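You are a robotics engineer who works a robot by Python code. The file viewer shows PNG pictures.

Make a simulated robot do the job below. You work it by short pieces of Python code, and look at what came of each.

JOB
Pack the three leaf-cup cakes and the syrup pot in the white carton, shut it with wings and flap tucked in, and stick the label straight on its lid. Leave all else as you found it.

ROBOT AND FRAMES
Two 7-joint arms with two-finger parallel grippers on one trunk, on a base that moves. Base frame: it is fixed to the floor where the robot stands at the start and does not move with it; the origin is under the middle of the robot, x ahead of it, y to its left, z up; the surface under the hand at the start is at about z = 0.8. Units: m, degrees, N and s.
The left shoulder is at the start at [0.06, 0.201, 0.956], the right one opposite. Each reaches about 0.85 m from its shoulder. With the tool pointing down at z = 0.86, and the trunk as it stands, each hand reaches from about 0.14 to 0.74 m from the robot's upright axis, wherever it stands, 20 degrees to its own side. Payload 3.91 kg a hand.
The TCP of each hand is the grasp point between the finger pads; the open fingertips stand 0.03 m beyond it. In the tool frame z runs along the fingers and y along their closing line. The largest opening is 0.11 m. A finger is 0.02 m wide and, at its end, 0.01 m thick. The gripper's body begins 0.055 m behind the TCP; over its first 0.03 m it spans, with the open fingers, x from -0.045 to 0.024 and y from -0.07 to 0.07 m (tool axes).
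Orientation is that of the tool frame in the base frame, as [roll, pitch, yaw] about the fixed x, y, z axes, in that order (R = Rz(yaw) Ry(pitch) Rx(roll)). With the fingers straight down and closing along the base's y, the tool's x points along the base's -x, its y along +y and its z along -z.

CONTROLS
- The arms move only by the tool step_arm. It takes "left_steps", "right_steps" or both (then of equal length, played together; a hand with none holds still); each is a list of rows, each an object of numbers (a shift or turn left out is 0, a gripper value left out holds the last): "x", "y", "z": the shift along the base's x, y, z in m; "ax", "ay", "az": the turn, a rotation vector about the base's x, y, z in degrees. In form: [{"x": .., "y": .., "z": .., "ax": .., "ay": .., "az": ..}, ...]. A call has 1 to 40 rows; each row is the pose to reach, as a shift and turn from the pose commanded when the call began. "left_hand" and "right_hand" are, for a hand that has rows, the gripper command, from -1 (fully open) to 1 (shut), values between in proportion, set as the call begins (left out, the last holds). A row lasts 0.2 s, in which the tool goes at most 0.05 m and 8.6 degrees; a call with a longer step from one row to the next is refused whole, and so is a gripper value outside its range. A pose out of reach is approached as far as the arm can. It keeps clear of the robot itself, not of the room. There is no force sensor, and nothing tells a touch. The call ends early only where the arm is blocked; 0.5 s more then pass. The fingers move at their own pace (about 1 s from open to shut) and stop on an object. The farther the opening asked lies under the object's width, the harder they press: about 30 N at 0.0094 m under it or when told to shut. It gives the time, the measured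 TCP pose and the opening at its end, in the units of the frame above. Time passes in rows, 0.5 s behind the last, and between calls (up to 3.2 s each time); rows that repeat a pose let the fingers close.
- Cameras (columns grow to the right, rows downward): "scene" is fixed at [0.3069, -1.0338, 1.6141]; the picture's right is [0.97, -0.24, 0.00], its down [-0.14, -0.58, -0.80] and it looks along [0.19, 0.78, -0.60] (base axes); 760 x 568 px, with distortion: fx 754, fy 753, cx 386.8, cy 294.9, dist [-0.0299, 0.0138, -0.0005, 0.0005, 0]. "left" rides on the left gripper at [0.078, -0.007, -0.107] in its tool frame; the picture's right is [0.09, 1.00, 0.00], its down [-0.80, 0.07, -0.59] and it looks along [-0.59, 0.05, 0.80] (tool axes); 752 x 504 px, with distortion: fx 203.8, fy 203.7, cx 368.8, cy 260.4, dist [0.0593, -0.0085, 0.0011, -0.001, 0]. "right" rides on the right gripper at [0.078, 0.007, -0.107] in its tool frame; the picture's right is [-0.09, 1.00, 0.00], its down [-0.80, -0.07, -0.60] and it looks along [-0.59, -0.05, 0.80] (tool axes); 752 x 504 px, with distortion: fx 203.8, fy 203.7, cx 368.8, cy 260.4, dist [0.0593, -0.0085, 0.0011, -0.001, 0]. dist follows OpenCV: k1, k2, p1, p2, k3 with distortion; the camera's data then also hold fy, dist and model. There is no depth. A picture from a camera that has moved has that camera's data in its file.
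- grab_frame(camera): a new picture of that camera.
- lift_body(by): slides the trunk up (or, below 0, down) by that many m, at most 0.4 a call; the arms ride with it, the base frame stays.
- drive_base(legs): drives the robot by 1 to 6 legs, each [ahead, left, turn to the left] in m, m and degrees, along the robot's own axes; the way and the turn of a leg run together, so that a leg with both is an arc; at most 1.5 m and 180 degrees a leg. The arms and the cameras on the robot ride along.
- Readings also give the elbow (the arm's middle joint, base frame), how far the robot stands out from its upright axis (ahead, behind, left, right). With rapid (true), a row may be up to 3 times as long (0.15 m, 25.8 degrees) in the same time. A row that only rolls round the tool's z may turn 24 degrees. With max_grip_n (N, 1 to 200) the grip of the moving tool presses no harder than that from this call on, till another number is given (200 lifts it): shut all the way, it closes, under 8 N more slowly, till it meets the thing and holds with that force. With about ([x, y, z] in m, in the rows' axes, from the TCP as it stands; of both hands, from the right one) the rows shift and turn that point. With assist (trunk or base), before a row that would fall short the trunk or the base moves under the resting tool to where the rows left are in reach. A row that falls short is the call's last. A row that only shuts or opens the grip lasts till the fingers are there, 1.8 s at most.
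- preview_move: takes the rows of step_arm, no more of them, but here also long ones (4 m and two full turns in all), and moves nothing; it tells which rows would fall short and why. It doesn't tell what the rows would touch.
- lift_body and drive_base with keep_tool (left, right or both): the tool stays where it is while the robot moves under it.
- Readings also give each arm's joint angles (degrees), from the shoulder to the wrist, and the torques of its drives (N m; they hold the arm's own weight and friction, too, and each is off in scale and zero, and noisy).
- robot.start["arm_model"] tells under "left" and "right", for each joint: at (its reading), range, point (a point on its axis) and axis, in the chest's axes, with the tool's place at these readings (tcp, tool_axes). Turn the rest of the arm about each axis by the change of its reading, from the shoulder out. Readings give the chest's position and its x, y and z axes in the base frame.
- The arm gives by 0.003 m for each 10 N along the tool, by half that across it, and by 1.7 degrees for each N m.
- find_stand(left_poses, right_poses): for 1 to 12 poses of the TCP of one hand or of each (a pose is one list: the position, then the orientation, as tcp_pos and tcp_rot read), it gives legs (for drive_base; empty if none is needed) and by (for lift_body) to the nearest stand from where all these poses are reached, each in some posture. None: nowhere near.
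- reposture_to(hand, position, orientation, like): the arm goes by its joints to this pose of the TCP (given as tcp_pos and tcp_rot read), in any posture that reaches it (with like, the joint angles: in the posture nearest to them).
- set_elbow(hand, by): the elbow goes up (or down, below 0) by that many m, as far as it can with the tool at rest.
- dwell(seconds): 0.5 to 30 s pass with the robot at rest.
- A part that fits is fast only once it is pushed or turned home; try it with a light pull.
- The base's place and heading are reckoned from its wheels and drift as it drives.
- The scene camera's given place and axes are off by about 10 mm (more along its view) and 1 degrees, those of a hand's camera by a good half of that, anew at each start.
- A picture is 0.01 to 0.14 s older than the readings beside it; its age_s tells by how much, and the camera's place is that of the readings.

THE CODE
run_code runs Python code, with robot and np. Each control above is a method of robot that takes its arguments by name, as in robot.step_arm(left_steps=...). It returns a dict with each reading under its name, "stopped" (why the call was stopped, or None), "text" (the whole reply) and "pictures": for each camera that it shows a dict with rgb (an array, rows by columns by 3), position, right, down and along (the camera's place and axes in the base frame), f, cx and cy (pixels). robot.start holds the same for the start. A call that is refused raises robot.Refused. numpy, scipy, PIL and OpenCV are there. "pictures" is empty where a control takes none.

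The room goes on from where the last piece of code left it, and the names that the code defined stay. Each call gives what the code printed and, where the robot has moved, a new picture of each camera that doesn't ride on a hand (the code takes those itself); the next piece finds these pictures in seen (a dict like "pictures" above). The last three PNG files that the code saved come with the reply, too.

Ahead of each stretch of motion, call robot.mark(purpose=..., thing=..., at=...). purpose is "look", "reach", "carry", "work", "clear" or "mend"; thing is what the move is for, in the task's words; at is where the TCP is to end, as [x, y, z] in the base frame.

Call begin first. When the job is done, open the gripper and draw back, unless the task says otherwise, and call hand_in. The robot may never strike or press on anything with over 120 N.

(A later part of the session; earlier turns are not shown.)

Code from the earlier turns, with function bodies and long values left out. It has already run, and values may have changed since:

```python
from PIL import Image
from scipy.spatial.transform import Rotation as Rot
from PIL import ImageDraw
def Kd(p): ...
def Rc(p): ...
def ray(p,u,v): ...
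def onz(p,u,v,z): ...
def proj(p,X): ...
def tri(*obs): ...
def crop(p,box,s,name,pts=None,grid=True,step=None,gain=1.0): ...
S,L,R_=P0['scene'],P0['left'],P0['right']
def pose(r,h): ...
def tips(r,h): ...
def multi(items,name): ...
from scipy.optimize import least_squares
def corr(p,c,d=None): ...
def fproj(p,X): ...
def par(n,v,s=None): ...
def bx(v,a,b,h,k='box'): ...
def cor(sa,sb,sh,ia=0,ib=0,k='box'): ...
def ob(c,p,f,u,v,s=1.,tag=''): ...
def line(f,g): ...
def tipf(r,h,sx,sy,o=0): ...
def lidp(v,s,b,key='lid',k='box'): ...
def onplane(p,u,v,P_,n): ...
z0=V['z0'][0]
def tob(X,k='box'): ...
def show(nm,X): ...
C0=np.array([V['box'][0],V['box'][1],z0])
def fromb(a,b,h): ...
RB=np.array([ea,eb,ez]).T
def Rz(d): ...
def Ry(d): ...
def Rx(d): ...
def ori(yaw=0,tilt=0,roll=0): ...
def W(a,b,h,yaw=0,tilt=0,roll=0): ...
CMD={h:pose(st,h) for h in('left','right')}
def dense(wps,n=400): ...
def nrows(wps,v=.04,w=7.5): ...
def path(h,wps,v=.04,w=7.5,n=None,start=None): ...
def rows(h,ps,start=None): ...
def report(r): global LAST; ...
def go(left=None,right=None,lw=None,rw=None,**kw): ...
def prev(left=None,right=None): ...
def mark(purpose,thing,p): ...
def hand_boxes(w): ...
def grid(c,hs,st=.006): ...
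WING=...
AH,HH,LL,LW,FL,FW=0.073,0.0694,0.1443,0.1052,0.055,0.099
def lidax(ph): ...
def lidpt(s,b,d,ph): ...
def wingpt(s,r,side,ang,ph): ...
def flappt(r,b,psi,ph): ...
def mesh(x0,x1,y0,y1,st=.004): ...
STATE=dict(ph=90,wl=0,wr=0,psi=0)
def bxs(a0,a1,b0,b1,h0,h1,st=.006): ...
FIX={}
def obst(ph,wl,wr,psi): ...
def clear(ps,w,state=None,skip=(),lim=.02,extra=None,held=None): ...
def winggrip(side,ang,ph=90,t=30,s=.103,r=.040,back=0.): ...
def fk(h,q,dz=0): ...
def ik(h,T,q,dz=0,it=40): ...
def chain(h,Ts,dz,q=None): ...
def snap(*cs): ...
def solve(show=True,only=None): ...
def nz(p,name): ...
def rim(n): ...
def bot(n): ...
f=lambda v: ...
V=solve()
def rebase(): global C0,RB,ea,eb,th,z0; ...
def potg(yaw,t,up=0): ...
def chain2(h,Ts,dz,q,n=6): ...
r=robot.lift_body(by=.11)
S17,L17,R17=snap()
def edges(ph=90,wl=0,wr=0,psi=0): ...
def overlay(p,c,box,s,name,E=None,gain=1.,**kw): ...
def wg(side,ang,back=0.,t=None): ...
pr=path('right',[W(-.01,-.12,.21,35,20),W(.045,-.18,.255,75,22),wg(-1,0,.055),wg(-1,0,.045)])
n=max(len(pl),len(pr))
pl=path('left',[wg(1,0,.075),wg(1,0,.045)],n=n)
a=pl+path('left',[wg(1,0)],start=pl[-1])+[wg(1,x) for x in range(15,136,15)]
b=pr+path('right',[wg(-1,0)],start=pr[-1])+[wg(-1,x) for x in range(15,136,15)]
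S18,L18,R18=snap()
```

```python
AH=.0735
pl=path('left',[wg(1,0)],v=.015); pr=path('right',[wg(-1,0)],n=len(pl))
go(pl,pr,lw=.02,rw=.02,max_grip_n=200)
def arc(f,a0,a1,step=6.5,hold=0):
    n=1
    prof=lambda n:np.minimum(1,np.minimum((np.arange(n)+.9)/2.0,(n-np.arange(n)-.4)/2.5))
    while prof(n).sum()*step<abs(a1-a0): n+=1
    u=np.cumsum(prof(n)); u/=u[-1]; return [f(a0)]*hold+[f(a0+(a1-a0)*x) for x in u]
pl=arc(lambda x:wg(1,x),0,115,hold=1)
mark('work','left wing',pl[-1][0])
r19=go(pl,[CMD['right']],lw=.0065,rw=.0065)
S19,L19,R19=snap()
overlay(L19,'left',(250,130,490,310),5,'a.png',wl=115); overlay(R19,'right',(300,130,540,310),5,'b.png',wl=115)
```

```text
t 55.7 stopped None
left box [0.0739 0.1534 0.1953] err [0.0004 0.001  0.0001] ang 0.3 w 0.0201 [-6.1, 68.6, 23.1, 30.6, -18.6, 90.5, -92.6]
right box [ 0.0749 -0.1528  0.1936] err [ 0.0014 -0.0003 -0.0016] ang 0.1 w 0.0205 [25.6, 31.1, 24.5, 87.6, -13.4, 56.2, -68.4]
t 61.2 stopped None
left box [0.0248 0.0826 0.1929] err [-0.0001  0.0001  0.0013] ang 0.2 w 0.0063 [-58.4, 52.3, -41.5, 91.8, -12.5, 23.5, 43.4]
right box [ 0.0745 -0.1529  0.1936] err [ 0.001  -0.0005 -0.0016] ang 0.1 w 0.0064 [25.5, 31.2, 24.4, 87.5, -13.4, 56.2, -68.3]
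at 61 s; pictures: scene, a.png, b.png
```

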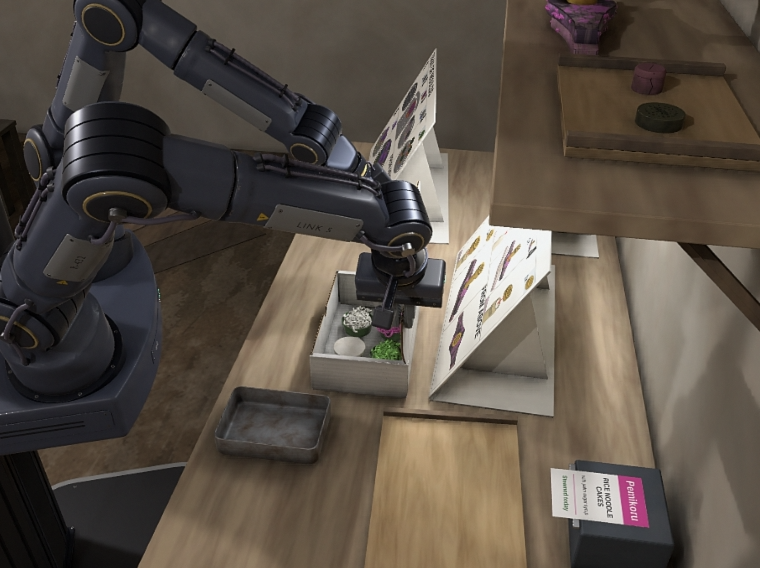

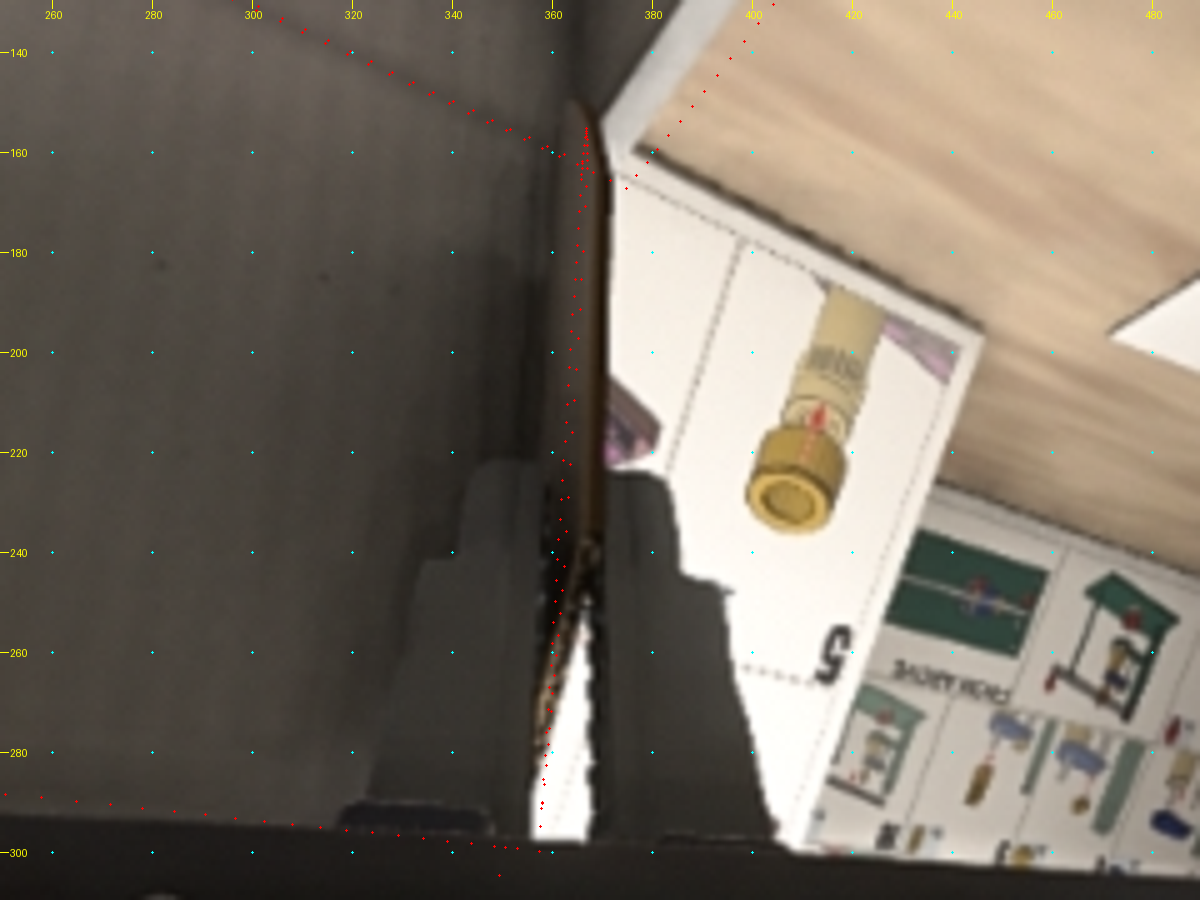

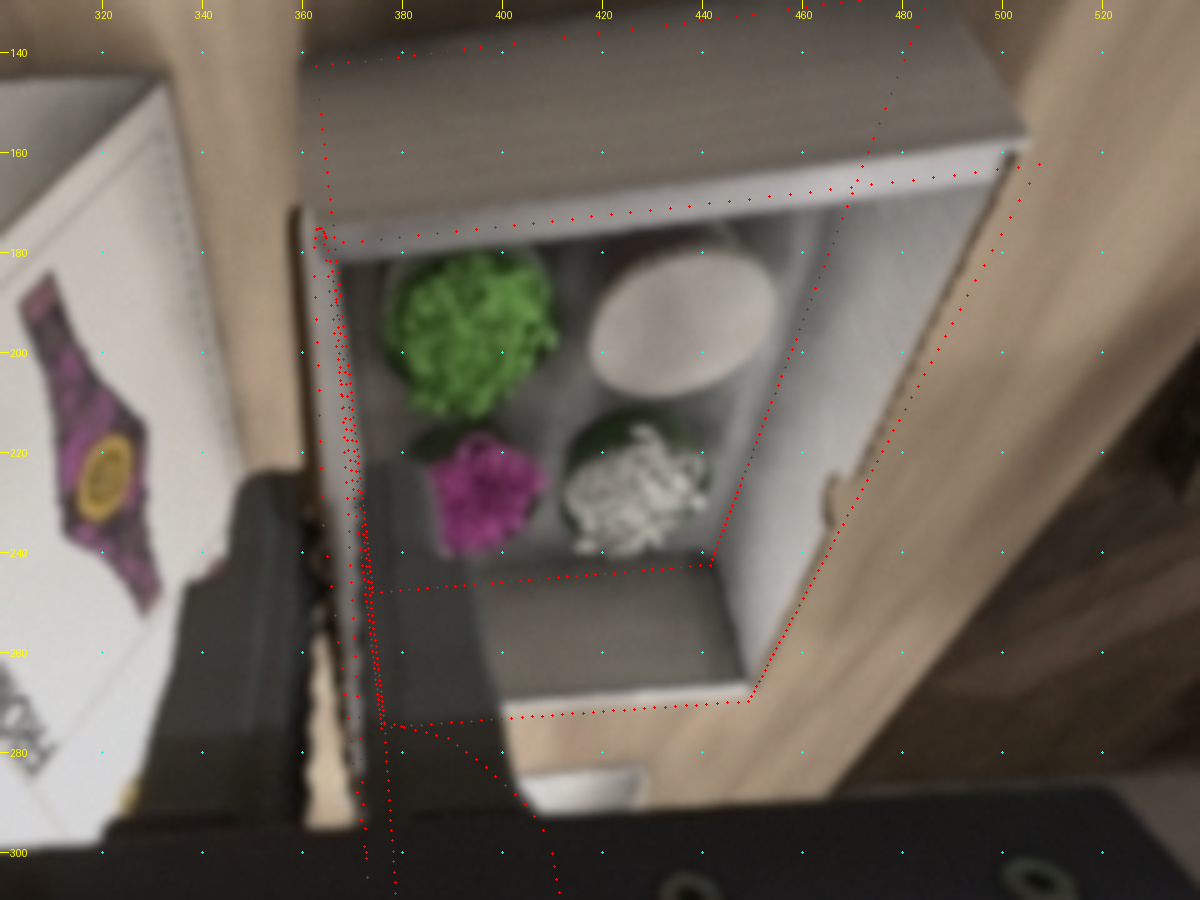

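```python
multi([(S17,(295,255,425,405),6),(S19,(295,255,425,405),6)],'a.png')
crop(L19,(0,0,752,400),2,'b.png',gain=1.3)
```

```text
at 61 s; pictures: a.png, b.png
```

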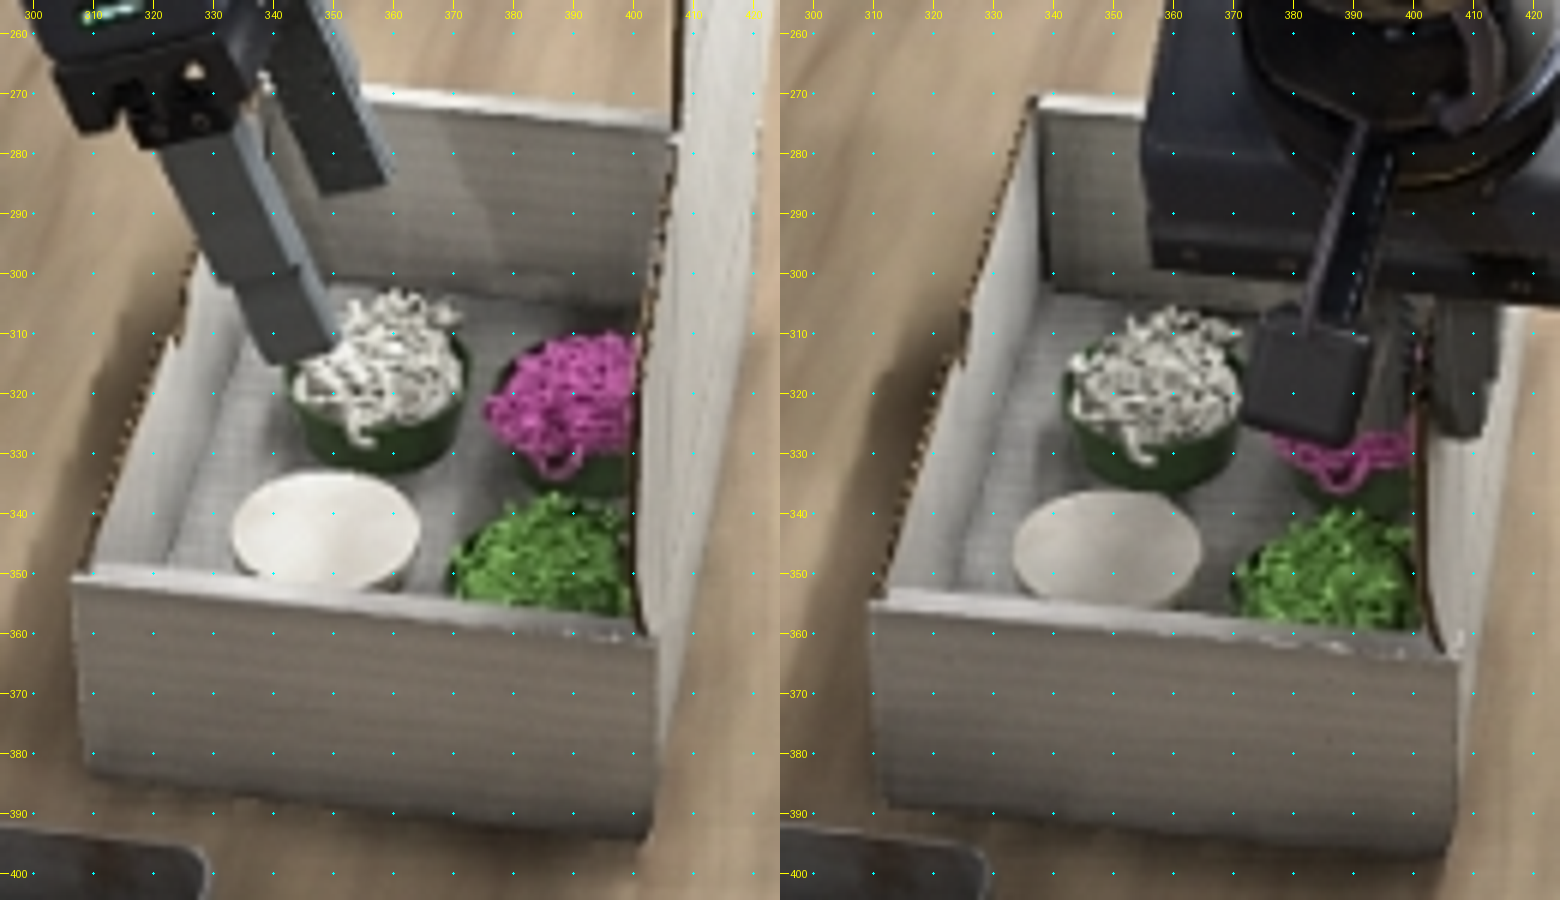

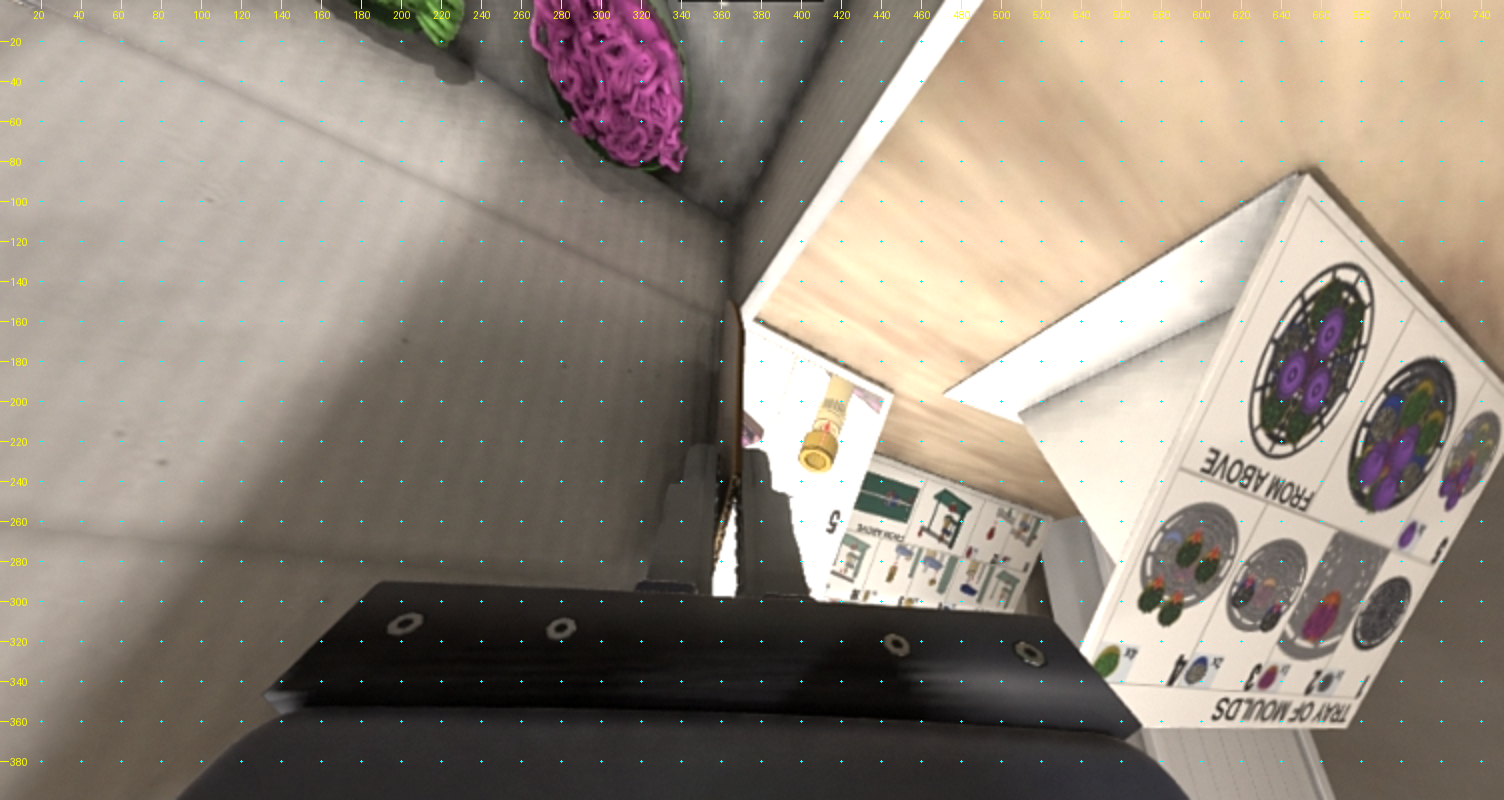

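```python
BOX0=V['box'].copy(); C00=C0.copy(); RB0=RB.copy(); FIX0={k:v.copy() for k,v in FIX.items()}
D_,W_,H_=V['dim']
def K(sa,sb,sh): return lambda s:np.array([sa*D_/2,sb*W_/2,sh*H_])
def fitbox(obs,free=('x','y','t'),init=None):
    s0={**STATE,**(init or {}),'x':V['box'][0],'y':V['box'][1],'t':np.degrees(V['box'][2])}
    qs={id(p):corr(p,c) for c,p,*_ in obs}
    def res(x):
        s={**s0,**dict(zip(free,x))}; out=[]
        Rm=Rz(s['t']); o=np.array([s['x'],s['y'],z0])
        for c,p,f,u,v in obs:
            q=qs[id(p)]; X=f(s)
            if isinstance(X,tuple):
                _,r=ray(q,u,v); r=r@Rc(q); r/=r[2]
                n=np.cross((o+Rm@X[0]-q['position'])@Rc(q),(o+Rm@X[1]-q['position'])@Rc(q)); out.append([n@r/np.hypot(n[0],n[1])*q['f']])
            else: out.append(fproj(q,o+Rm@X)[0]-[u,v])
        return np.concatenate(out)
    sol=least_squares(res,[s0[k] for k in free],x_scale=[.001 if k in 'xy' else 1 for k in free])
    s={**s0,**dict(zip(free,sol.x))}
    print({k:round(float(s[k]),4) for k in free},'moved',(np.array([s['x'],s['y'],z0])-C00)@RB0,'turn %.2f'%(s['t']-np.degrees(BOX0[2])),'res',sol.fun.round(1)); return s
def setbox(s):
    V['box']=np.array([s['x'],s['y'],np.radians(s['t'])]); rebase()
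    for k in STATE: STATE[k]=s[k]
    for k in FIX0:
        if k!='walls': FIX[k]=((C00+FIX0[k]@RB0.T)-C0)@RB
def LN(f,g): return lambda s:(f(s),g(s))
fitbox([('scene',S17,K(-1,-1,1),306.3,351.3),('scene',S17,K(1,-1,1),403.7,361),('scene',S17,K(1,-1,0),402.3,394.7),('scene',S17,K(-1,-1,0),308.5,383.5),('scene',S,K(-1,1,1),336.7,266.7)])
s=fitbox([('scene',S19,K(-1,-1,1),309.2,355.3),('scene',S19,K(1,-1,1),407.2,364),('scene',S19,K(1,-1,0),405.3,397),('scene',S19,K(-1,-1,0),311.3,388),('scene',S19,K(-1,1,1),336,270.3),('right',R19,K(-1,-1,1),505.5,156),('right',R19,K(-1,1,1),449.5,269)])
setbox(s)
mark('work','left wing',CMD['left'][0])
r20=go(lw=.055)
S20,L20,R20=snap()
crop(L20,(250,100,490,310),5,'a.png',gain=1.4); crop(R20,(300,130,540,310),5,'b.png')
```

```text
{'x': 0.5169, 'y': -0.0756, 't': -21.5282} moved [-0.0004  0.0007  0.    ] turn -0.01 res [ 0.  -0.4 -0.3  0.2  0.1 -0.3  0.1  0.6  0.  -0.1]
{'x': 0.5177, 'y': -0.0834, 't': -20.3281} moved [ 0.0032 -0.0063  0.    ] turn 1.19 res [-0.2 -0.4 -0.2 -0.1  0.5  0.2 -0.1  0.1  0.5 -1.  -0.1 -0.1  0.4 -1.1]
t 62.4 stopped None
left box [0.0237 0.0875 0.1924] err [ 0.0003 -0.0008  0.0008] ang 0.3 w 0.055 [-58.3, 52.4, -41.3, 91.4, -12.5, 24.0, 43.3]
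right box [ 0.0683 -0.1478  0.1938] err [ 0.0011 -0.0001 -0.0014] ang 0.1 w 0.0063 [25.5, 31.2, 24.4, 87.4, -13.5, 56.3, -68.2]
at 62 s; pictures: scene, a.png, b.png
```

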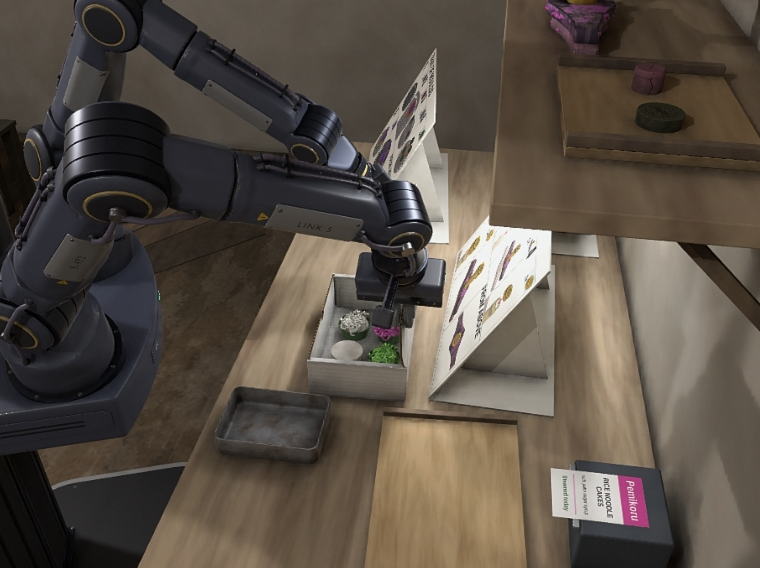

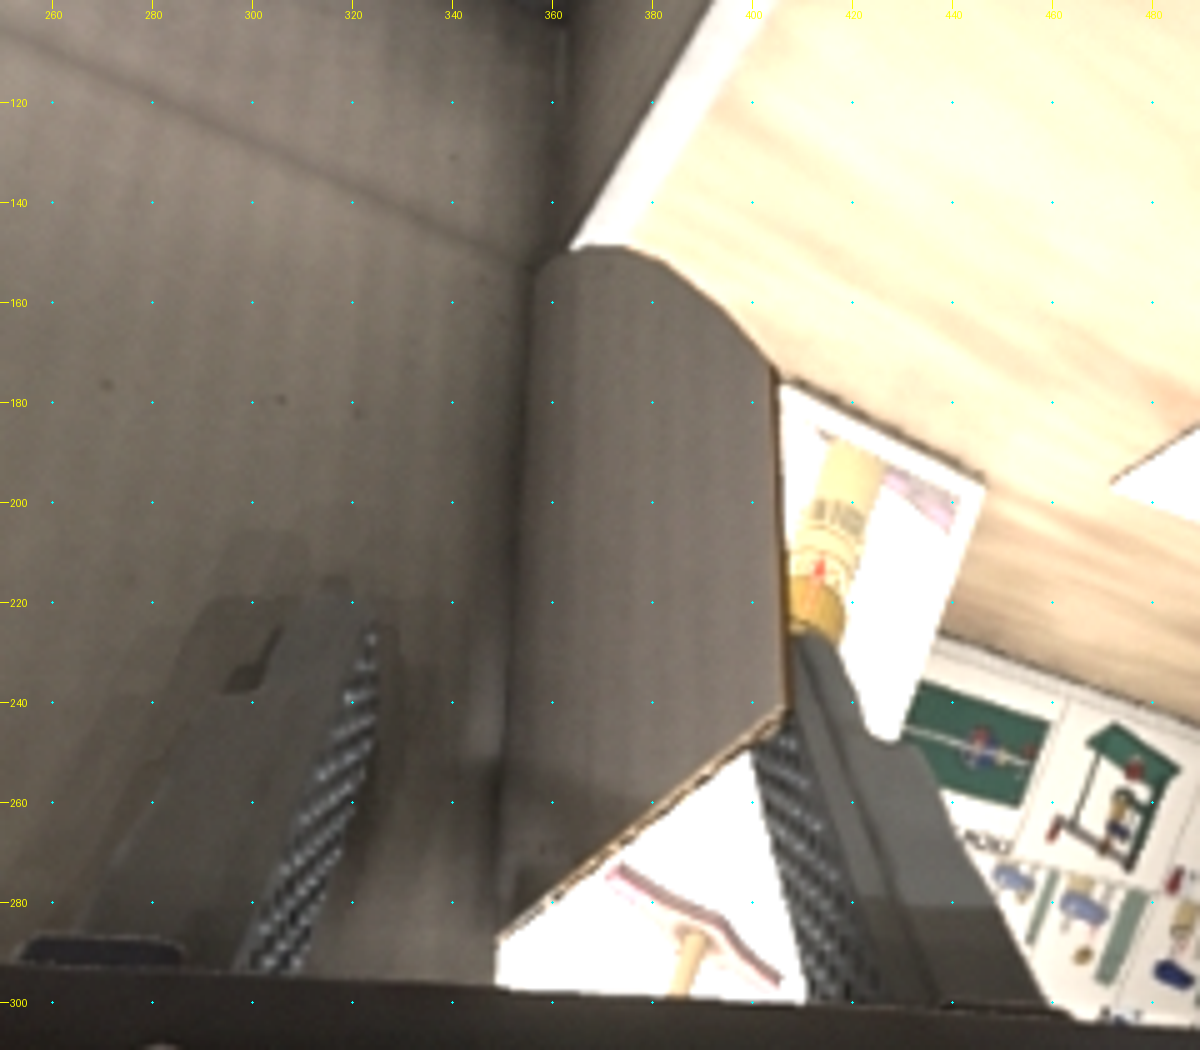

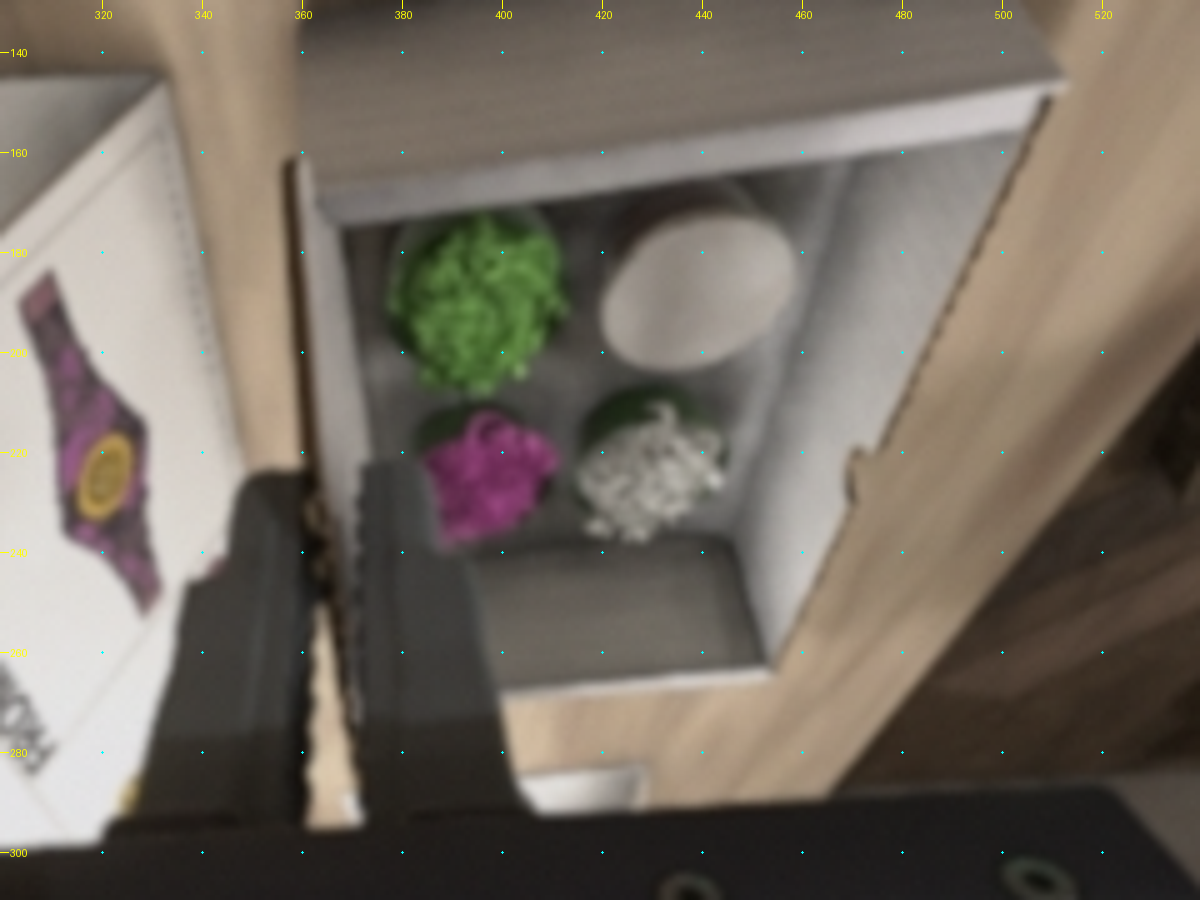

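```python
def WP(side,s_,r_): return lambda s:wingpt(s_,r_,side,s['wl' if side>0 else 'wr'],s['ph'])
def LP(s_,b_): return lambda s:lidpt(s_,b_,0,s['ph'])
s=fitbox([('right',R20,K(-1,-1,1),513,146),('right',R20,K(-1,1,1),454.5,266),('left',L20,LN(K(-1,1,1),K(1,1,1)),400,108),('left',L20,LN(K(-1,1,1),K(1,1,1)),376,147),
 ('left',L20,LN(LP(0,0),LP(0,.1)),300,130),('left',L20,WP(1,.118,.062),406.5,241),('left',L20,WP(1,.072,.061),404.5,175),('left',L20,WP(1,.137,.003),349.5,287)],free=('x','y','t','wl','ph'),init={'wl':80})
s19=fitbox([('left',L19,WP(1,.118,.062),367.5,238),('left',L19,WP(1,.072,.061),370,166),('left',L19,WP(1,.137,.003),357.5,283)],free=('wl','ph'),init={'wl':100})
setbox(s)
multi([(S19,(295,255,425,405),6),(S20,(295,255,425,405),6)],'a.png')
overlay(L20,'left',(0,0,500,320),3,'b.png',gain=1.3)
print(r19['text']);print(r20['text'])
```

```text
{'x': 0.5114, 'y': -0.0917, 't': -19.8929, 'wl': 80.5549, 'ph': 87.5587} moved [ 0.0003 -0.0163  0.    ] turn 1.63 res [ 0.5 -1.5 -1.2 -1.   0.7 -0.6  1.4  0.3 -1.8 -1.3  2.8  2.  -0.1]
{'wl': 109.4025, 'ph': 86.7473} moved [ 0.0032 -0.0063  0.    ] turn 1.19 res [ 0.6 -5.3 -0.7  4.7 -0.9  5.3]
time_s: 61.2
left_tcp_pos: [0.5704, -0.0086, 0.9949]
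left_tcp_rot: [-180.0, 36.3, -176.6]
left_grip_width: 0.0063
left_joint angles: [-58.4, 52.3, -41.5, 91.8, -12.5, 23.5, 43.4]
left_joint torques: [-3.53, -12.39, -0.65, -3.87, 0.15, -0.45, -0.13]
left_elbow: [0.1983, 0.0569, 1.3373]
right_tcp_pos: [0.5303, -0.246, 0.9956]
right_tcp_rot: [180.0, 22.1, -111.5]
right_grip_width: 0.0064
right_joint angles: [25.5, 31.2, 24.4, 87.5, -13.4, 56.2, -68.3]
right_joint torques: [-4.18, -11.72, 3.09, -5.92, 0.01, 0.01, 0.04]
right_elbow: [0.2197, -0.3733, 1.3105]
left joints allow a turn about the tool's z of: [250.0, -180.0]
right joints allow a turn about the tool's z of: [290.0, -130.0]
trunk travel left (down, up): [-0.51, 0.08]
robot x, y, heading: [-0.0032, 0.0021, 0.2]
stands out: [0.596, 0.287, 0.296, 0.444]
chest position: [0.002, -0.0007, 1.0656]
chest axes: [[1.0, 0.0, -0.002], [0.0, 1.0, 0.0011], [0.002, -0.0011, 1.0]]
time_s: 62.4
left_tcp_pos: [0.5704, -0.0096, 0.9944]
left_tcp_rot: [179.8, 35.9, -176.8]
left_grip_width: 0.055
left_joint angles: [-58.3, 52.4, -41.3, 91.4, -12.5, 24.0, 43.3]
left_joint torques: [-4.01, -12.27, -1.42, -4.08, 0.05, -0.6, -0.13]
left_elbow: [0.2011, 0.0571, 1.3351]
right_tcp_pos: [0.5305, -0.2457, 0.9958]
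right_tcp_rot: [180.0, 22.1, -111.5]
right_grip_width: 0.0063
right_joint angles: [25.5, 31.2, 24.4, 87.4, -13.5, 56.3, -68.2]
right_joint torques: [-4.19, -11.18, 3.05, -6.5, 0.0, -0.04, 0.07]
right_elbow: [0.2202, -0.3732, 1.3113]
left joints allow a turn about the tool's z of: [250.0, -180.0]
trunk travel left (down, up): [-0.51, 0.08]
robot x, y, heading: [-0.0032, 0.0021, 0.2]
stands out: [0.598, 0.287, 0.296, 0.444]
chest position: [0.0021, -0.0007, 1.0656]
chest axes: [[1.0, 0.0, -0.0021], [0.0, 1.0, 0.0011], [0.0021, -0.0011, 1.0]]
at 62 s; pictures: a.png, b.png
```

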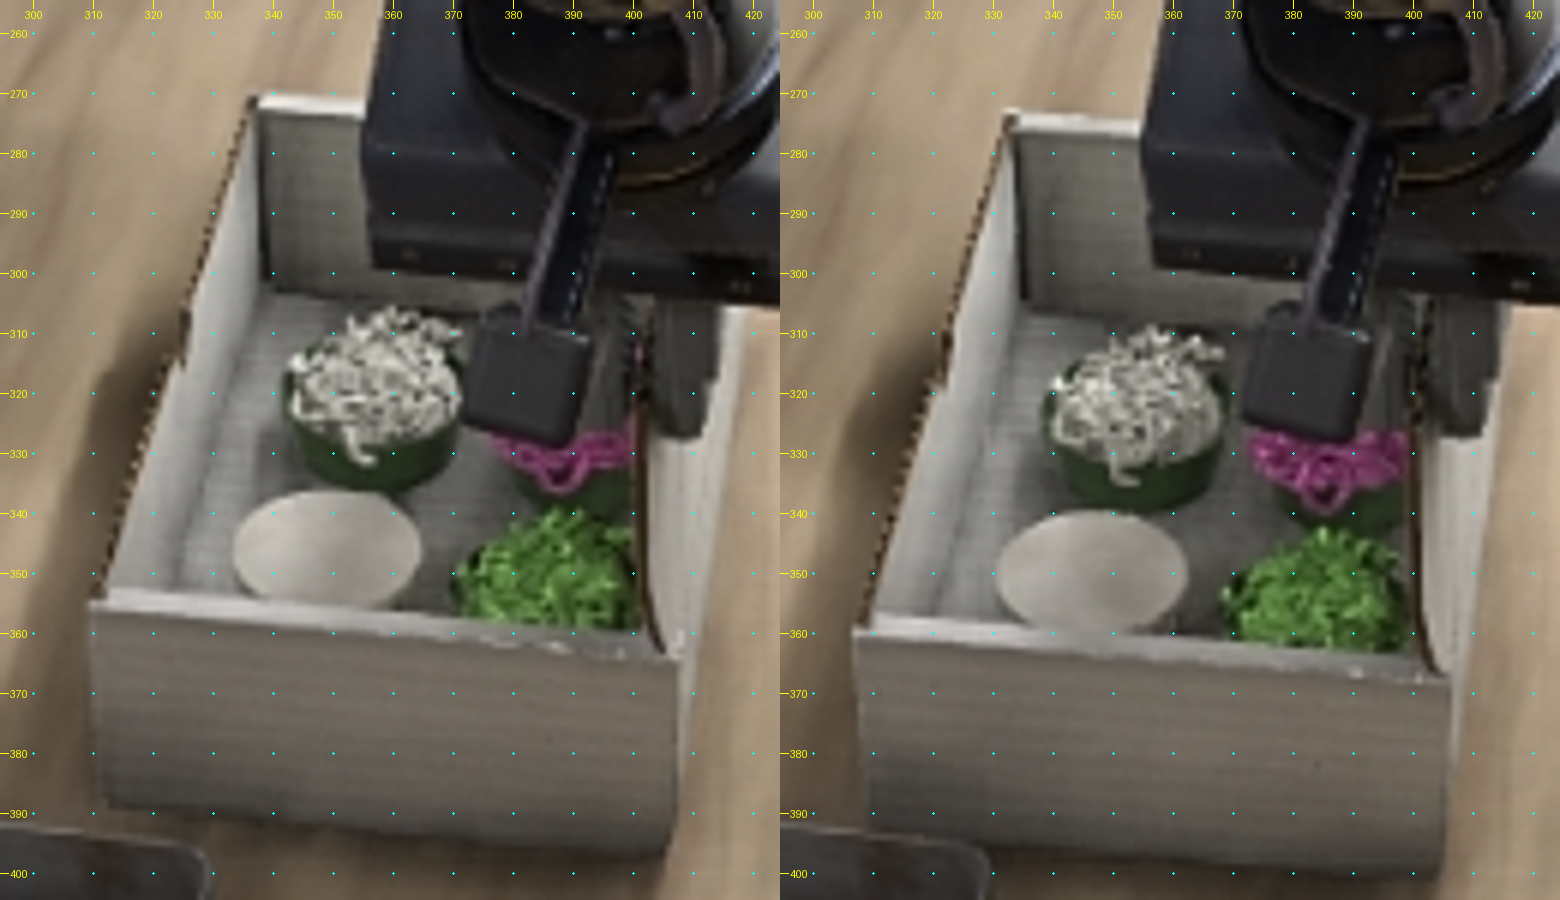

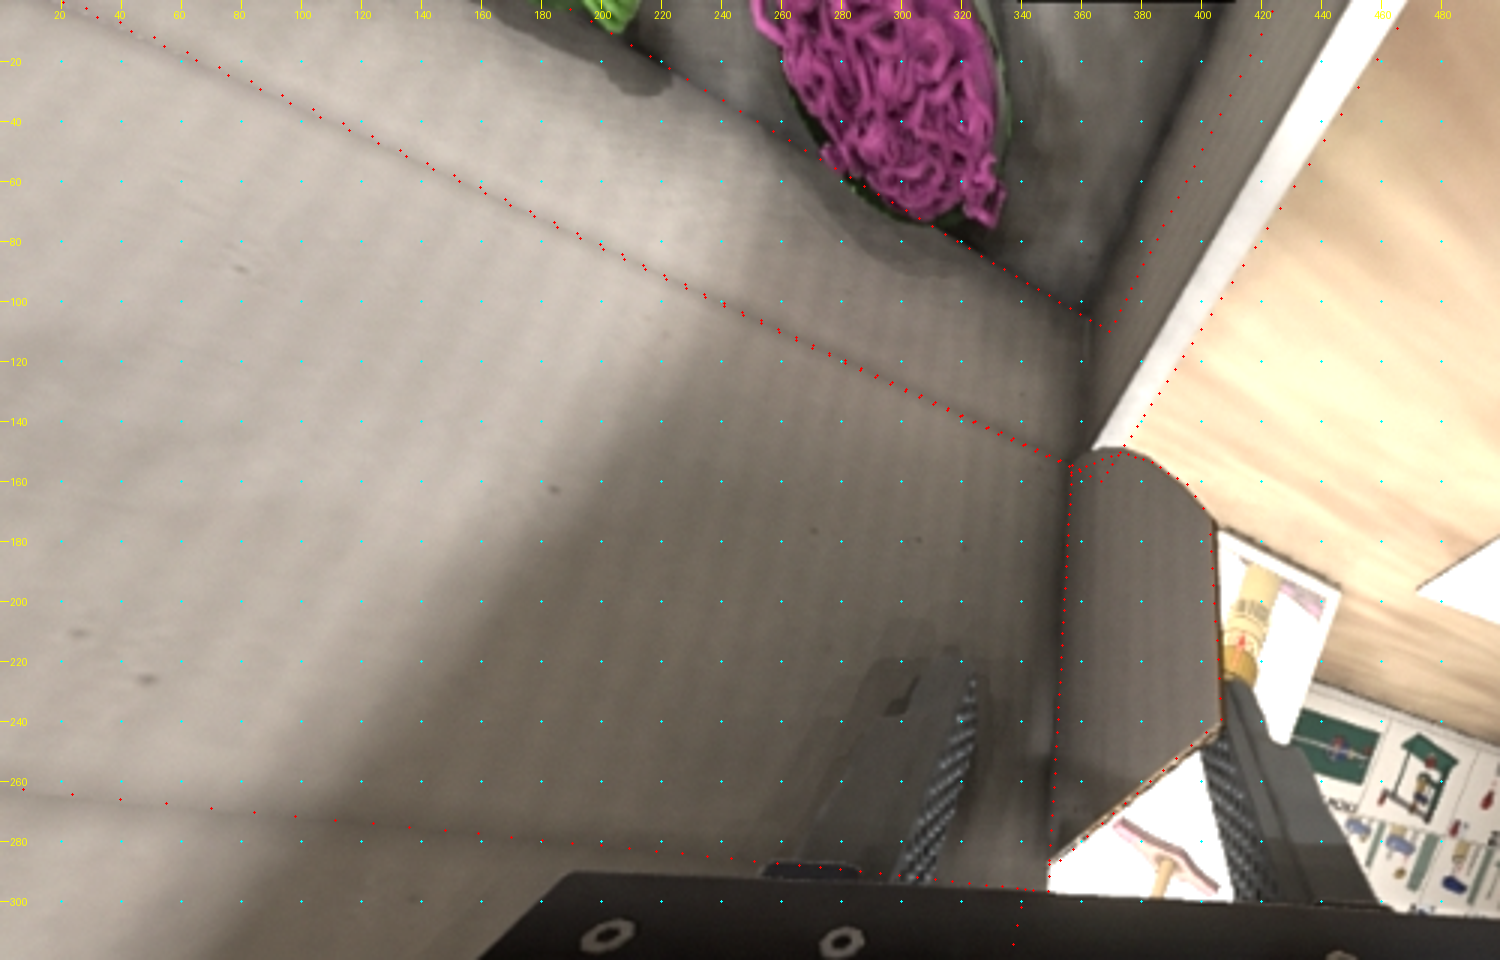

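```python
STATE['ph']=90
def blend(h,ps,f0):
    # start a planned arc from the present commanded pose, fading the offset out
    dp=CMD[h][0]-f0[0]; dr=Rot.from_matrix(CMD[h][1]@f0[1].T).as_rotvec(); n=len(ps); out=[]
    for i,(p,Rm) in enumerate(ps):
        k=max(0,1-(i+1)/(.7*n)); out.append((p+dp*k,Rot.from_rotvec(dr*k).as_matrix()@Rm))
    return out
pl=blend('left',arc(lambda x:wg(1,x),115,62),wg(1,115))
pr=path('right',[wg(-1,0)],n=len(pl))
clear(pl,.045,skip=['wl'])
mark('work','left wing',pl[-1][0])
r21=go(pl,pr,lw=.044)
S21,L21,R21=snap()
crop(L21,(250,100,490,310),5,'a.png',gain=1.3); overlay(R21,'right',(300,130,540,310),5,'b.png',wl=62)
```

```text
clear [((0.0121, 0), ('tip', 'lid'))]
t 65.5 stopped None
left box [0.0292 0.1285 0.1926] err [ 0.0005 -0.0006 -0.0008] ang 0.3 w 0.044 [-11.9, 41.5, 7.4, 85.6, -13.5, 34.4, -24.7]
right box [ 0.0732 -0.152   0.1936] err [-0.0003  0.0005 -0.0016] ang 0.2 w 0.0063 [27.4, 31.3, 24.9, 86.4, -12.9, 58.0, -71.7]
at 65 s; pictures: scene, a.png, b.png
```

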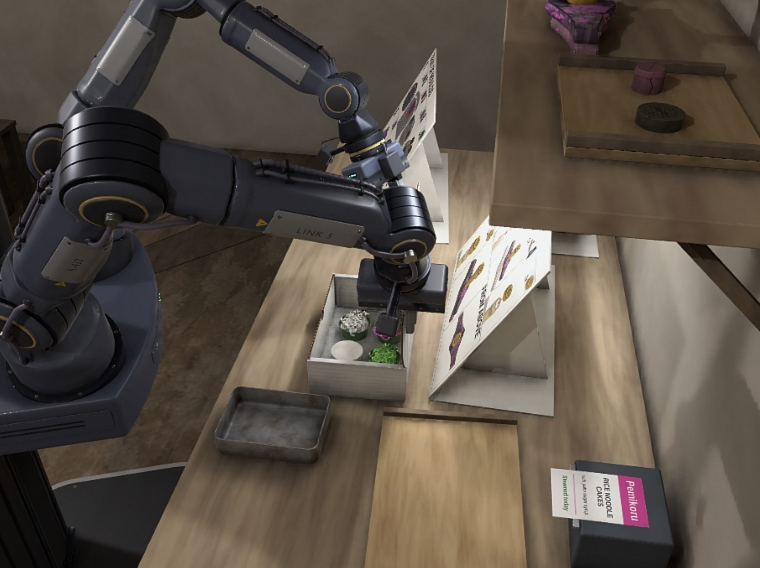

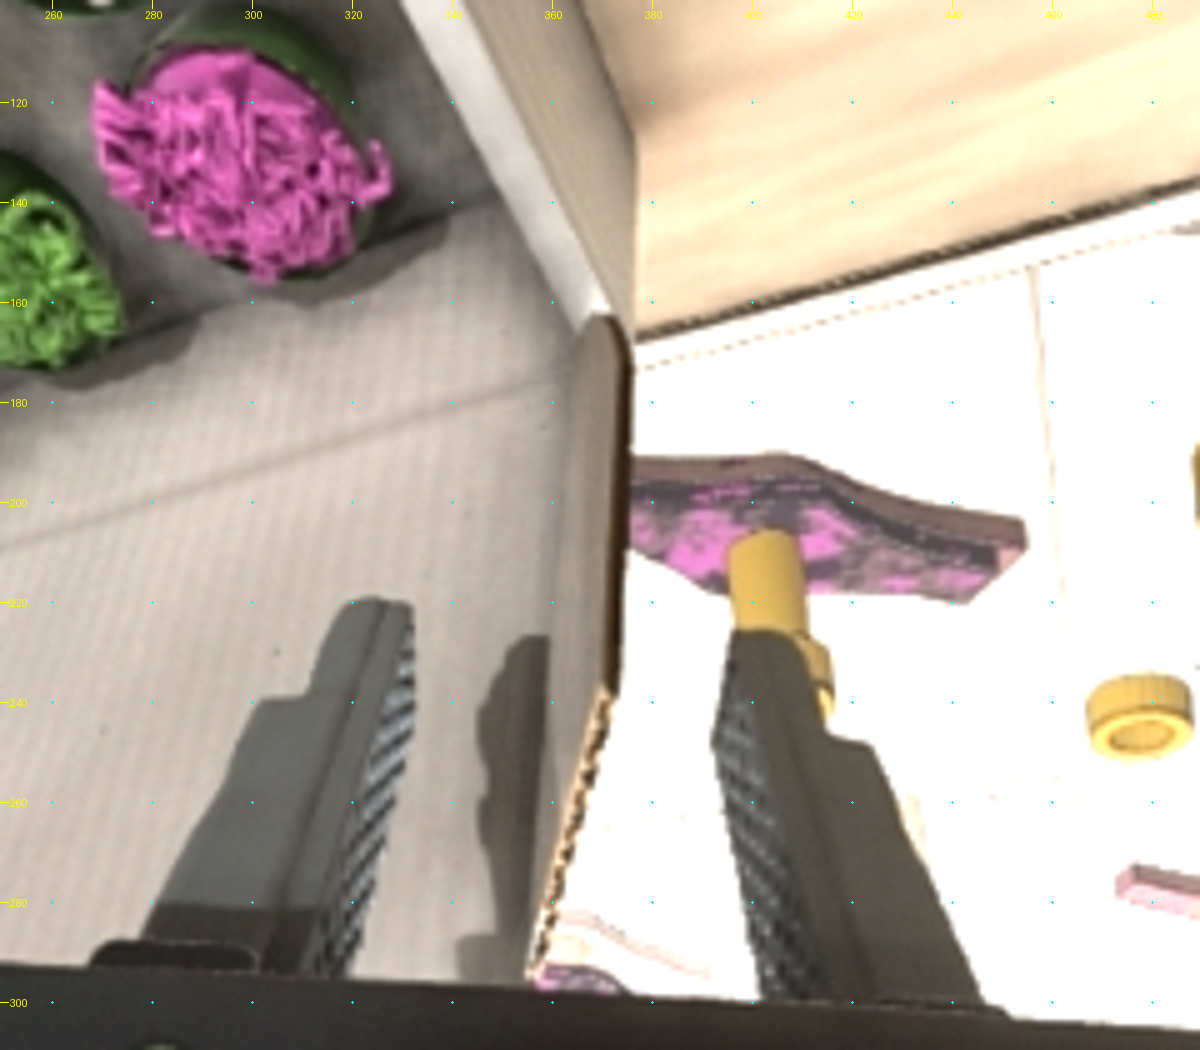

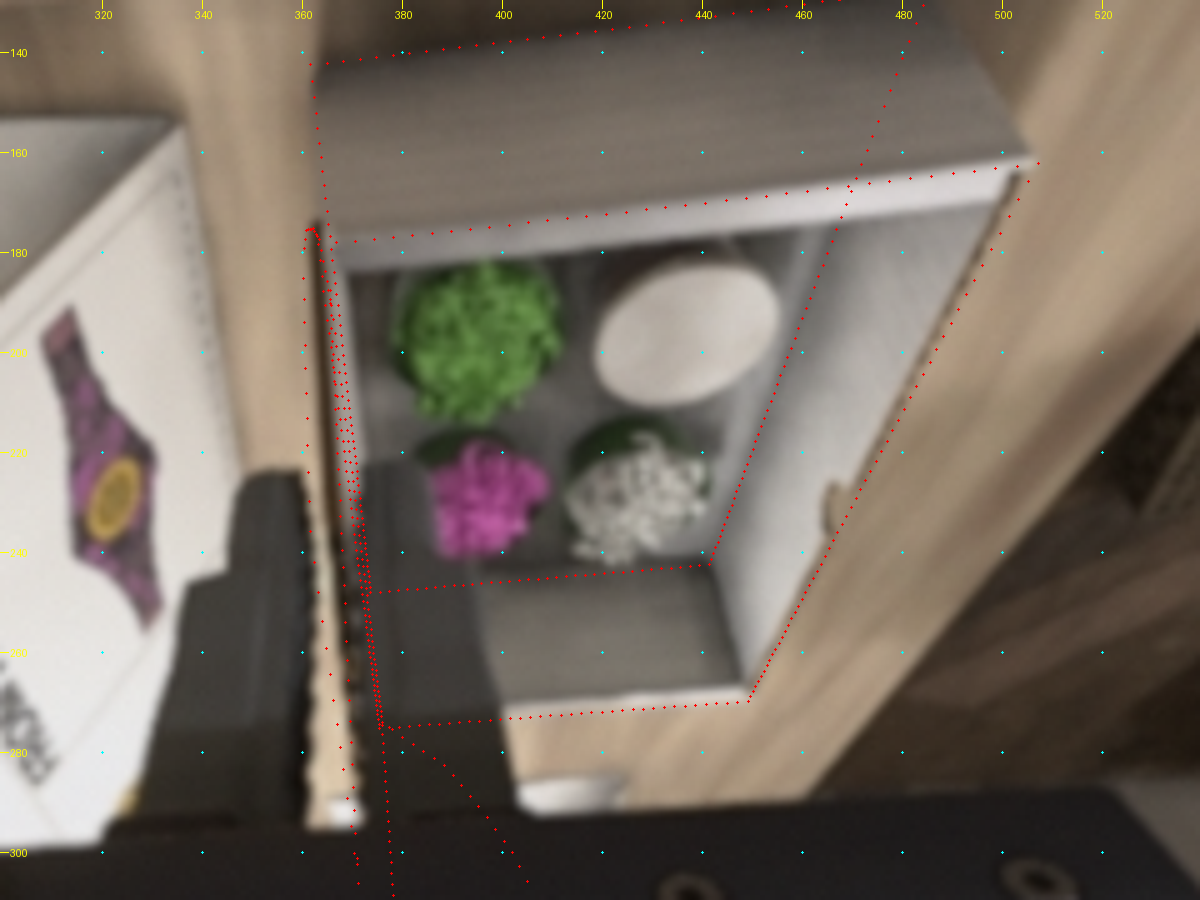

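```python
s=fitbox([('left',L21,WP(1,.118,.062),371.5,238),('left',L21,WP(1,.072,.061),374,176),('left',L21,WP(1,.137,.003),357,295),('left',L21,LN(LP(0,0),LP(0,.1)),300,192),('left',L21,K(1,1,0),376.5,126),
  ('right',R21,K(-1,-1,1),506.5,160.5),('right',R21,K(-1,1,1),449.5,269.5),('scene',S21,K(-1,-1,1),306.5,359.5),('scene',S21,K(1,-1,1),405.5,367.5),('scene',S21,K(-1,1,1),332.5,273.5)],free=('x','y','t','wl','ph'),init={'wl':55})
setbox(s); STATE['ph']=90
def sm(x): x=np.clip(x,0,1); return x*x*(3-2*x)
def wq(side,ang,ph,t,s=.096,r=.043,back=0): return winggrip(side,ang,ph=ph,t=t,s=s,r=r,back=back)
def fold(u):  # u: right wing angle 0..100, then beyond
    ar=min(u,100); al=min(62+max(0,u-8)*.8,100); ph=90-26*np.clip((u-55)/60,0,1)**1.3
    return al,ar,ph
us=arc(lambda x:x,0,115,step=6,hold=1)
pl=[];pr=[];sts=[]
for u in us:
    al,ar,ph=fold(u); k=sm(u/35)
    pl.append(wq(1,al,ph,29.6+(18-29.6)*k,.098-.002*k,.036+.007*k)); pr.append(wq(-1,ar,ph,22+(18-22)*k,.098-.002*k,.036+.007*k)); sts.append(dict(ph=ph,wl=al,wr=ar,psi=0))
pl=blend('left',pl,pl[0]); pr=blend('right',pr,pr[0])
clear(pl,.005,sts,skip=['wl']); clear(pr,.005,sts,skip=['wr'])
phs=arc(lambda x:x,64,38,step=4)
pl2=[wq(1,100,p,18) for p in phs]; pr2=[wq(-1,100,p,np.interp(p,[38,64],[12,18])) for p in phs]; st2=[dict(ph=p,wl=100,wr=100,psi=0) for p in phs]
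clear(pl2,.005,st2,skip=['wl']); clear(pr2,.005,st2,skip=['wr'])
print(len(pl),len(pl2)); prev(pl+pl2,pr+pr2)
print(tob(pl2[-1][0]),tob(pr2[-1][0]))
for h,ps in(('left',pl+pl2),('right',pr+pr2)):
    q=r21[h+'_joint angles']
    for i,T in enumerate(ps):
        q,e,pts=ik(h,T,q,.11,it=12)
        if i%4==3 or i==len(ps)-1: print(h,i,q.round(),round(e,4),tob(pts[3]).round(2))
```

```text
{'x': 0.5097, 'y': -0.0919, 't': -18.8509, 'wl': 56.5496, 'ph': 89.6294} moved [-0.0012 -0.0171  0.    ] turn 2.67 res [ 0.  -1.9 -0.1  2.2  0.9 -0.5 -1.9  1.5  0.7  1.1 -0.2  1.8 -0.3 -0.3
  0.8 -0.2  0.2 -1.6 -0.5]
clear []
clear []
clear [((0.0149, 8), ('tip', 'walls'))]
clear [((0.0115, 8), ('back', 'flap')), ((0.0152, 8), ('tip', 'walls'))]
22 9
every row is in reach
[-0.0563  0.0961  0.1055] [-0.0551 -0.0967  0.1084]
left 3 [-18.  42.   2.  84. -15.  38. -16.] 0.0 [-0.32  0.22  0.52]
left 7 [-30.  45.  -9.  80. -16.  45.   9.] 0.0 [-0.31  0.17  0.53]
left 11 [-38.  47. -16.  82. -17.  43.  26.] 0.0 [-0.32  0.14  0.53]
left 15 [-44.  43. -22.  96. -22.  25.  34.] 0.0 [-0.34  0.13  0.55]
left 19 [-57.  46. -39. 110. -25.  -0.  45.] 0.0 [-0.36  0.07  0.55]
left 23 [-65.  54. -50. 118. -19. -18.  47.] 0.0 [-0.36  0.01  0.54]
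left 27 [-69.  71. -53. 126.  -0. -47.  47.] 0.0 [-0.33 -0.06  0.47]
left 30 [-68.  79. -50. 127.   9. -59.  46.] 0.0 [-0.32 -0.08  0.43]
right 3 [ 24.  27.  21.  92. -14.  51. -57.] 0.0 [-0.2  -0.36  0.52]
right 7 [ 13.  23.  12. 101. -20.  43. -25.] 0.0 [-0.23 -0.34  0.55]
right 11 [ -2.  20.   1. 108. -31.  36.  13.] 0.0 [-0.24 -0.31  0.56]
right 15 [-27.  22. -18. 118. -59.  29.  71.] 0.0 [-0.27 -0.26  0.58]
right 19 [-46.  30. -33. 127. -93.  28. 130.] 0.0 [-0.28 -0.2   0.58]
right 23 [ -41.   33.  -24.  132. -113.   38.  153.] 0.0 [-0.26 -0.19  0.57]
right 27 [ -19.   44.    2.  138. -129.   70.  169.] 0.0 [-0.18 -0.19  0.52]
right 30 [  -2.   54.   19.  139. -136.   91.  166.] 0.0 [-0.11 -0.22  0.45]
at 65 s; pictures: scene
```

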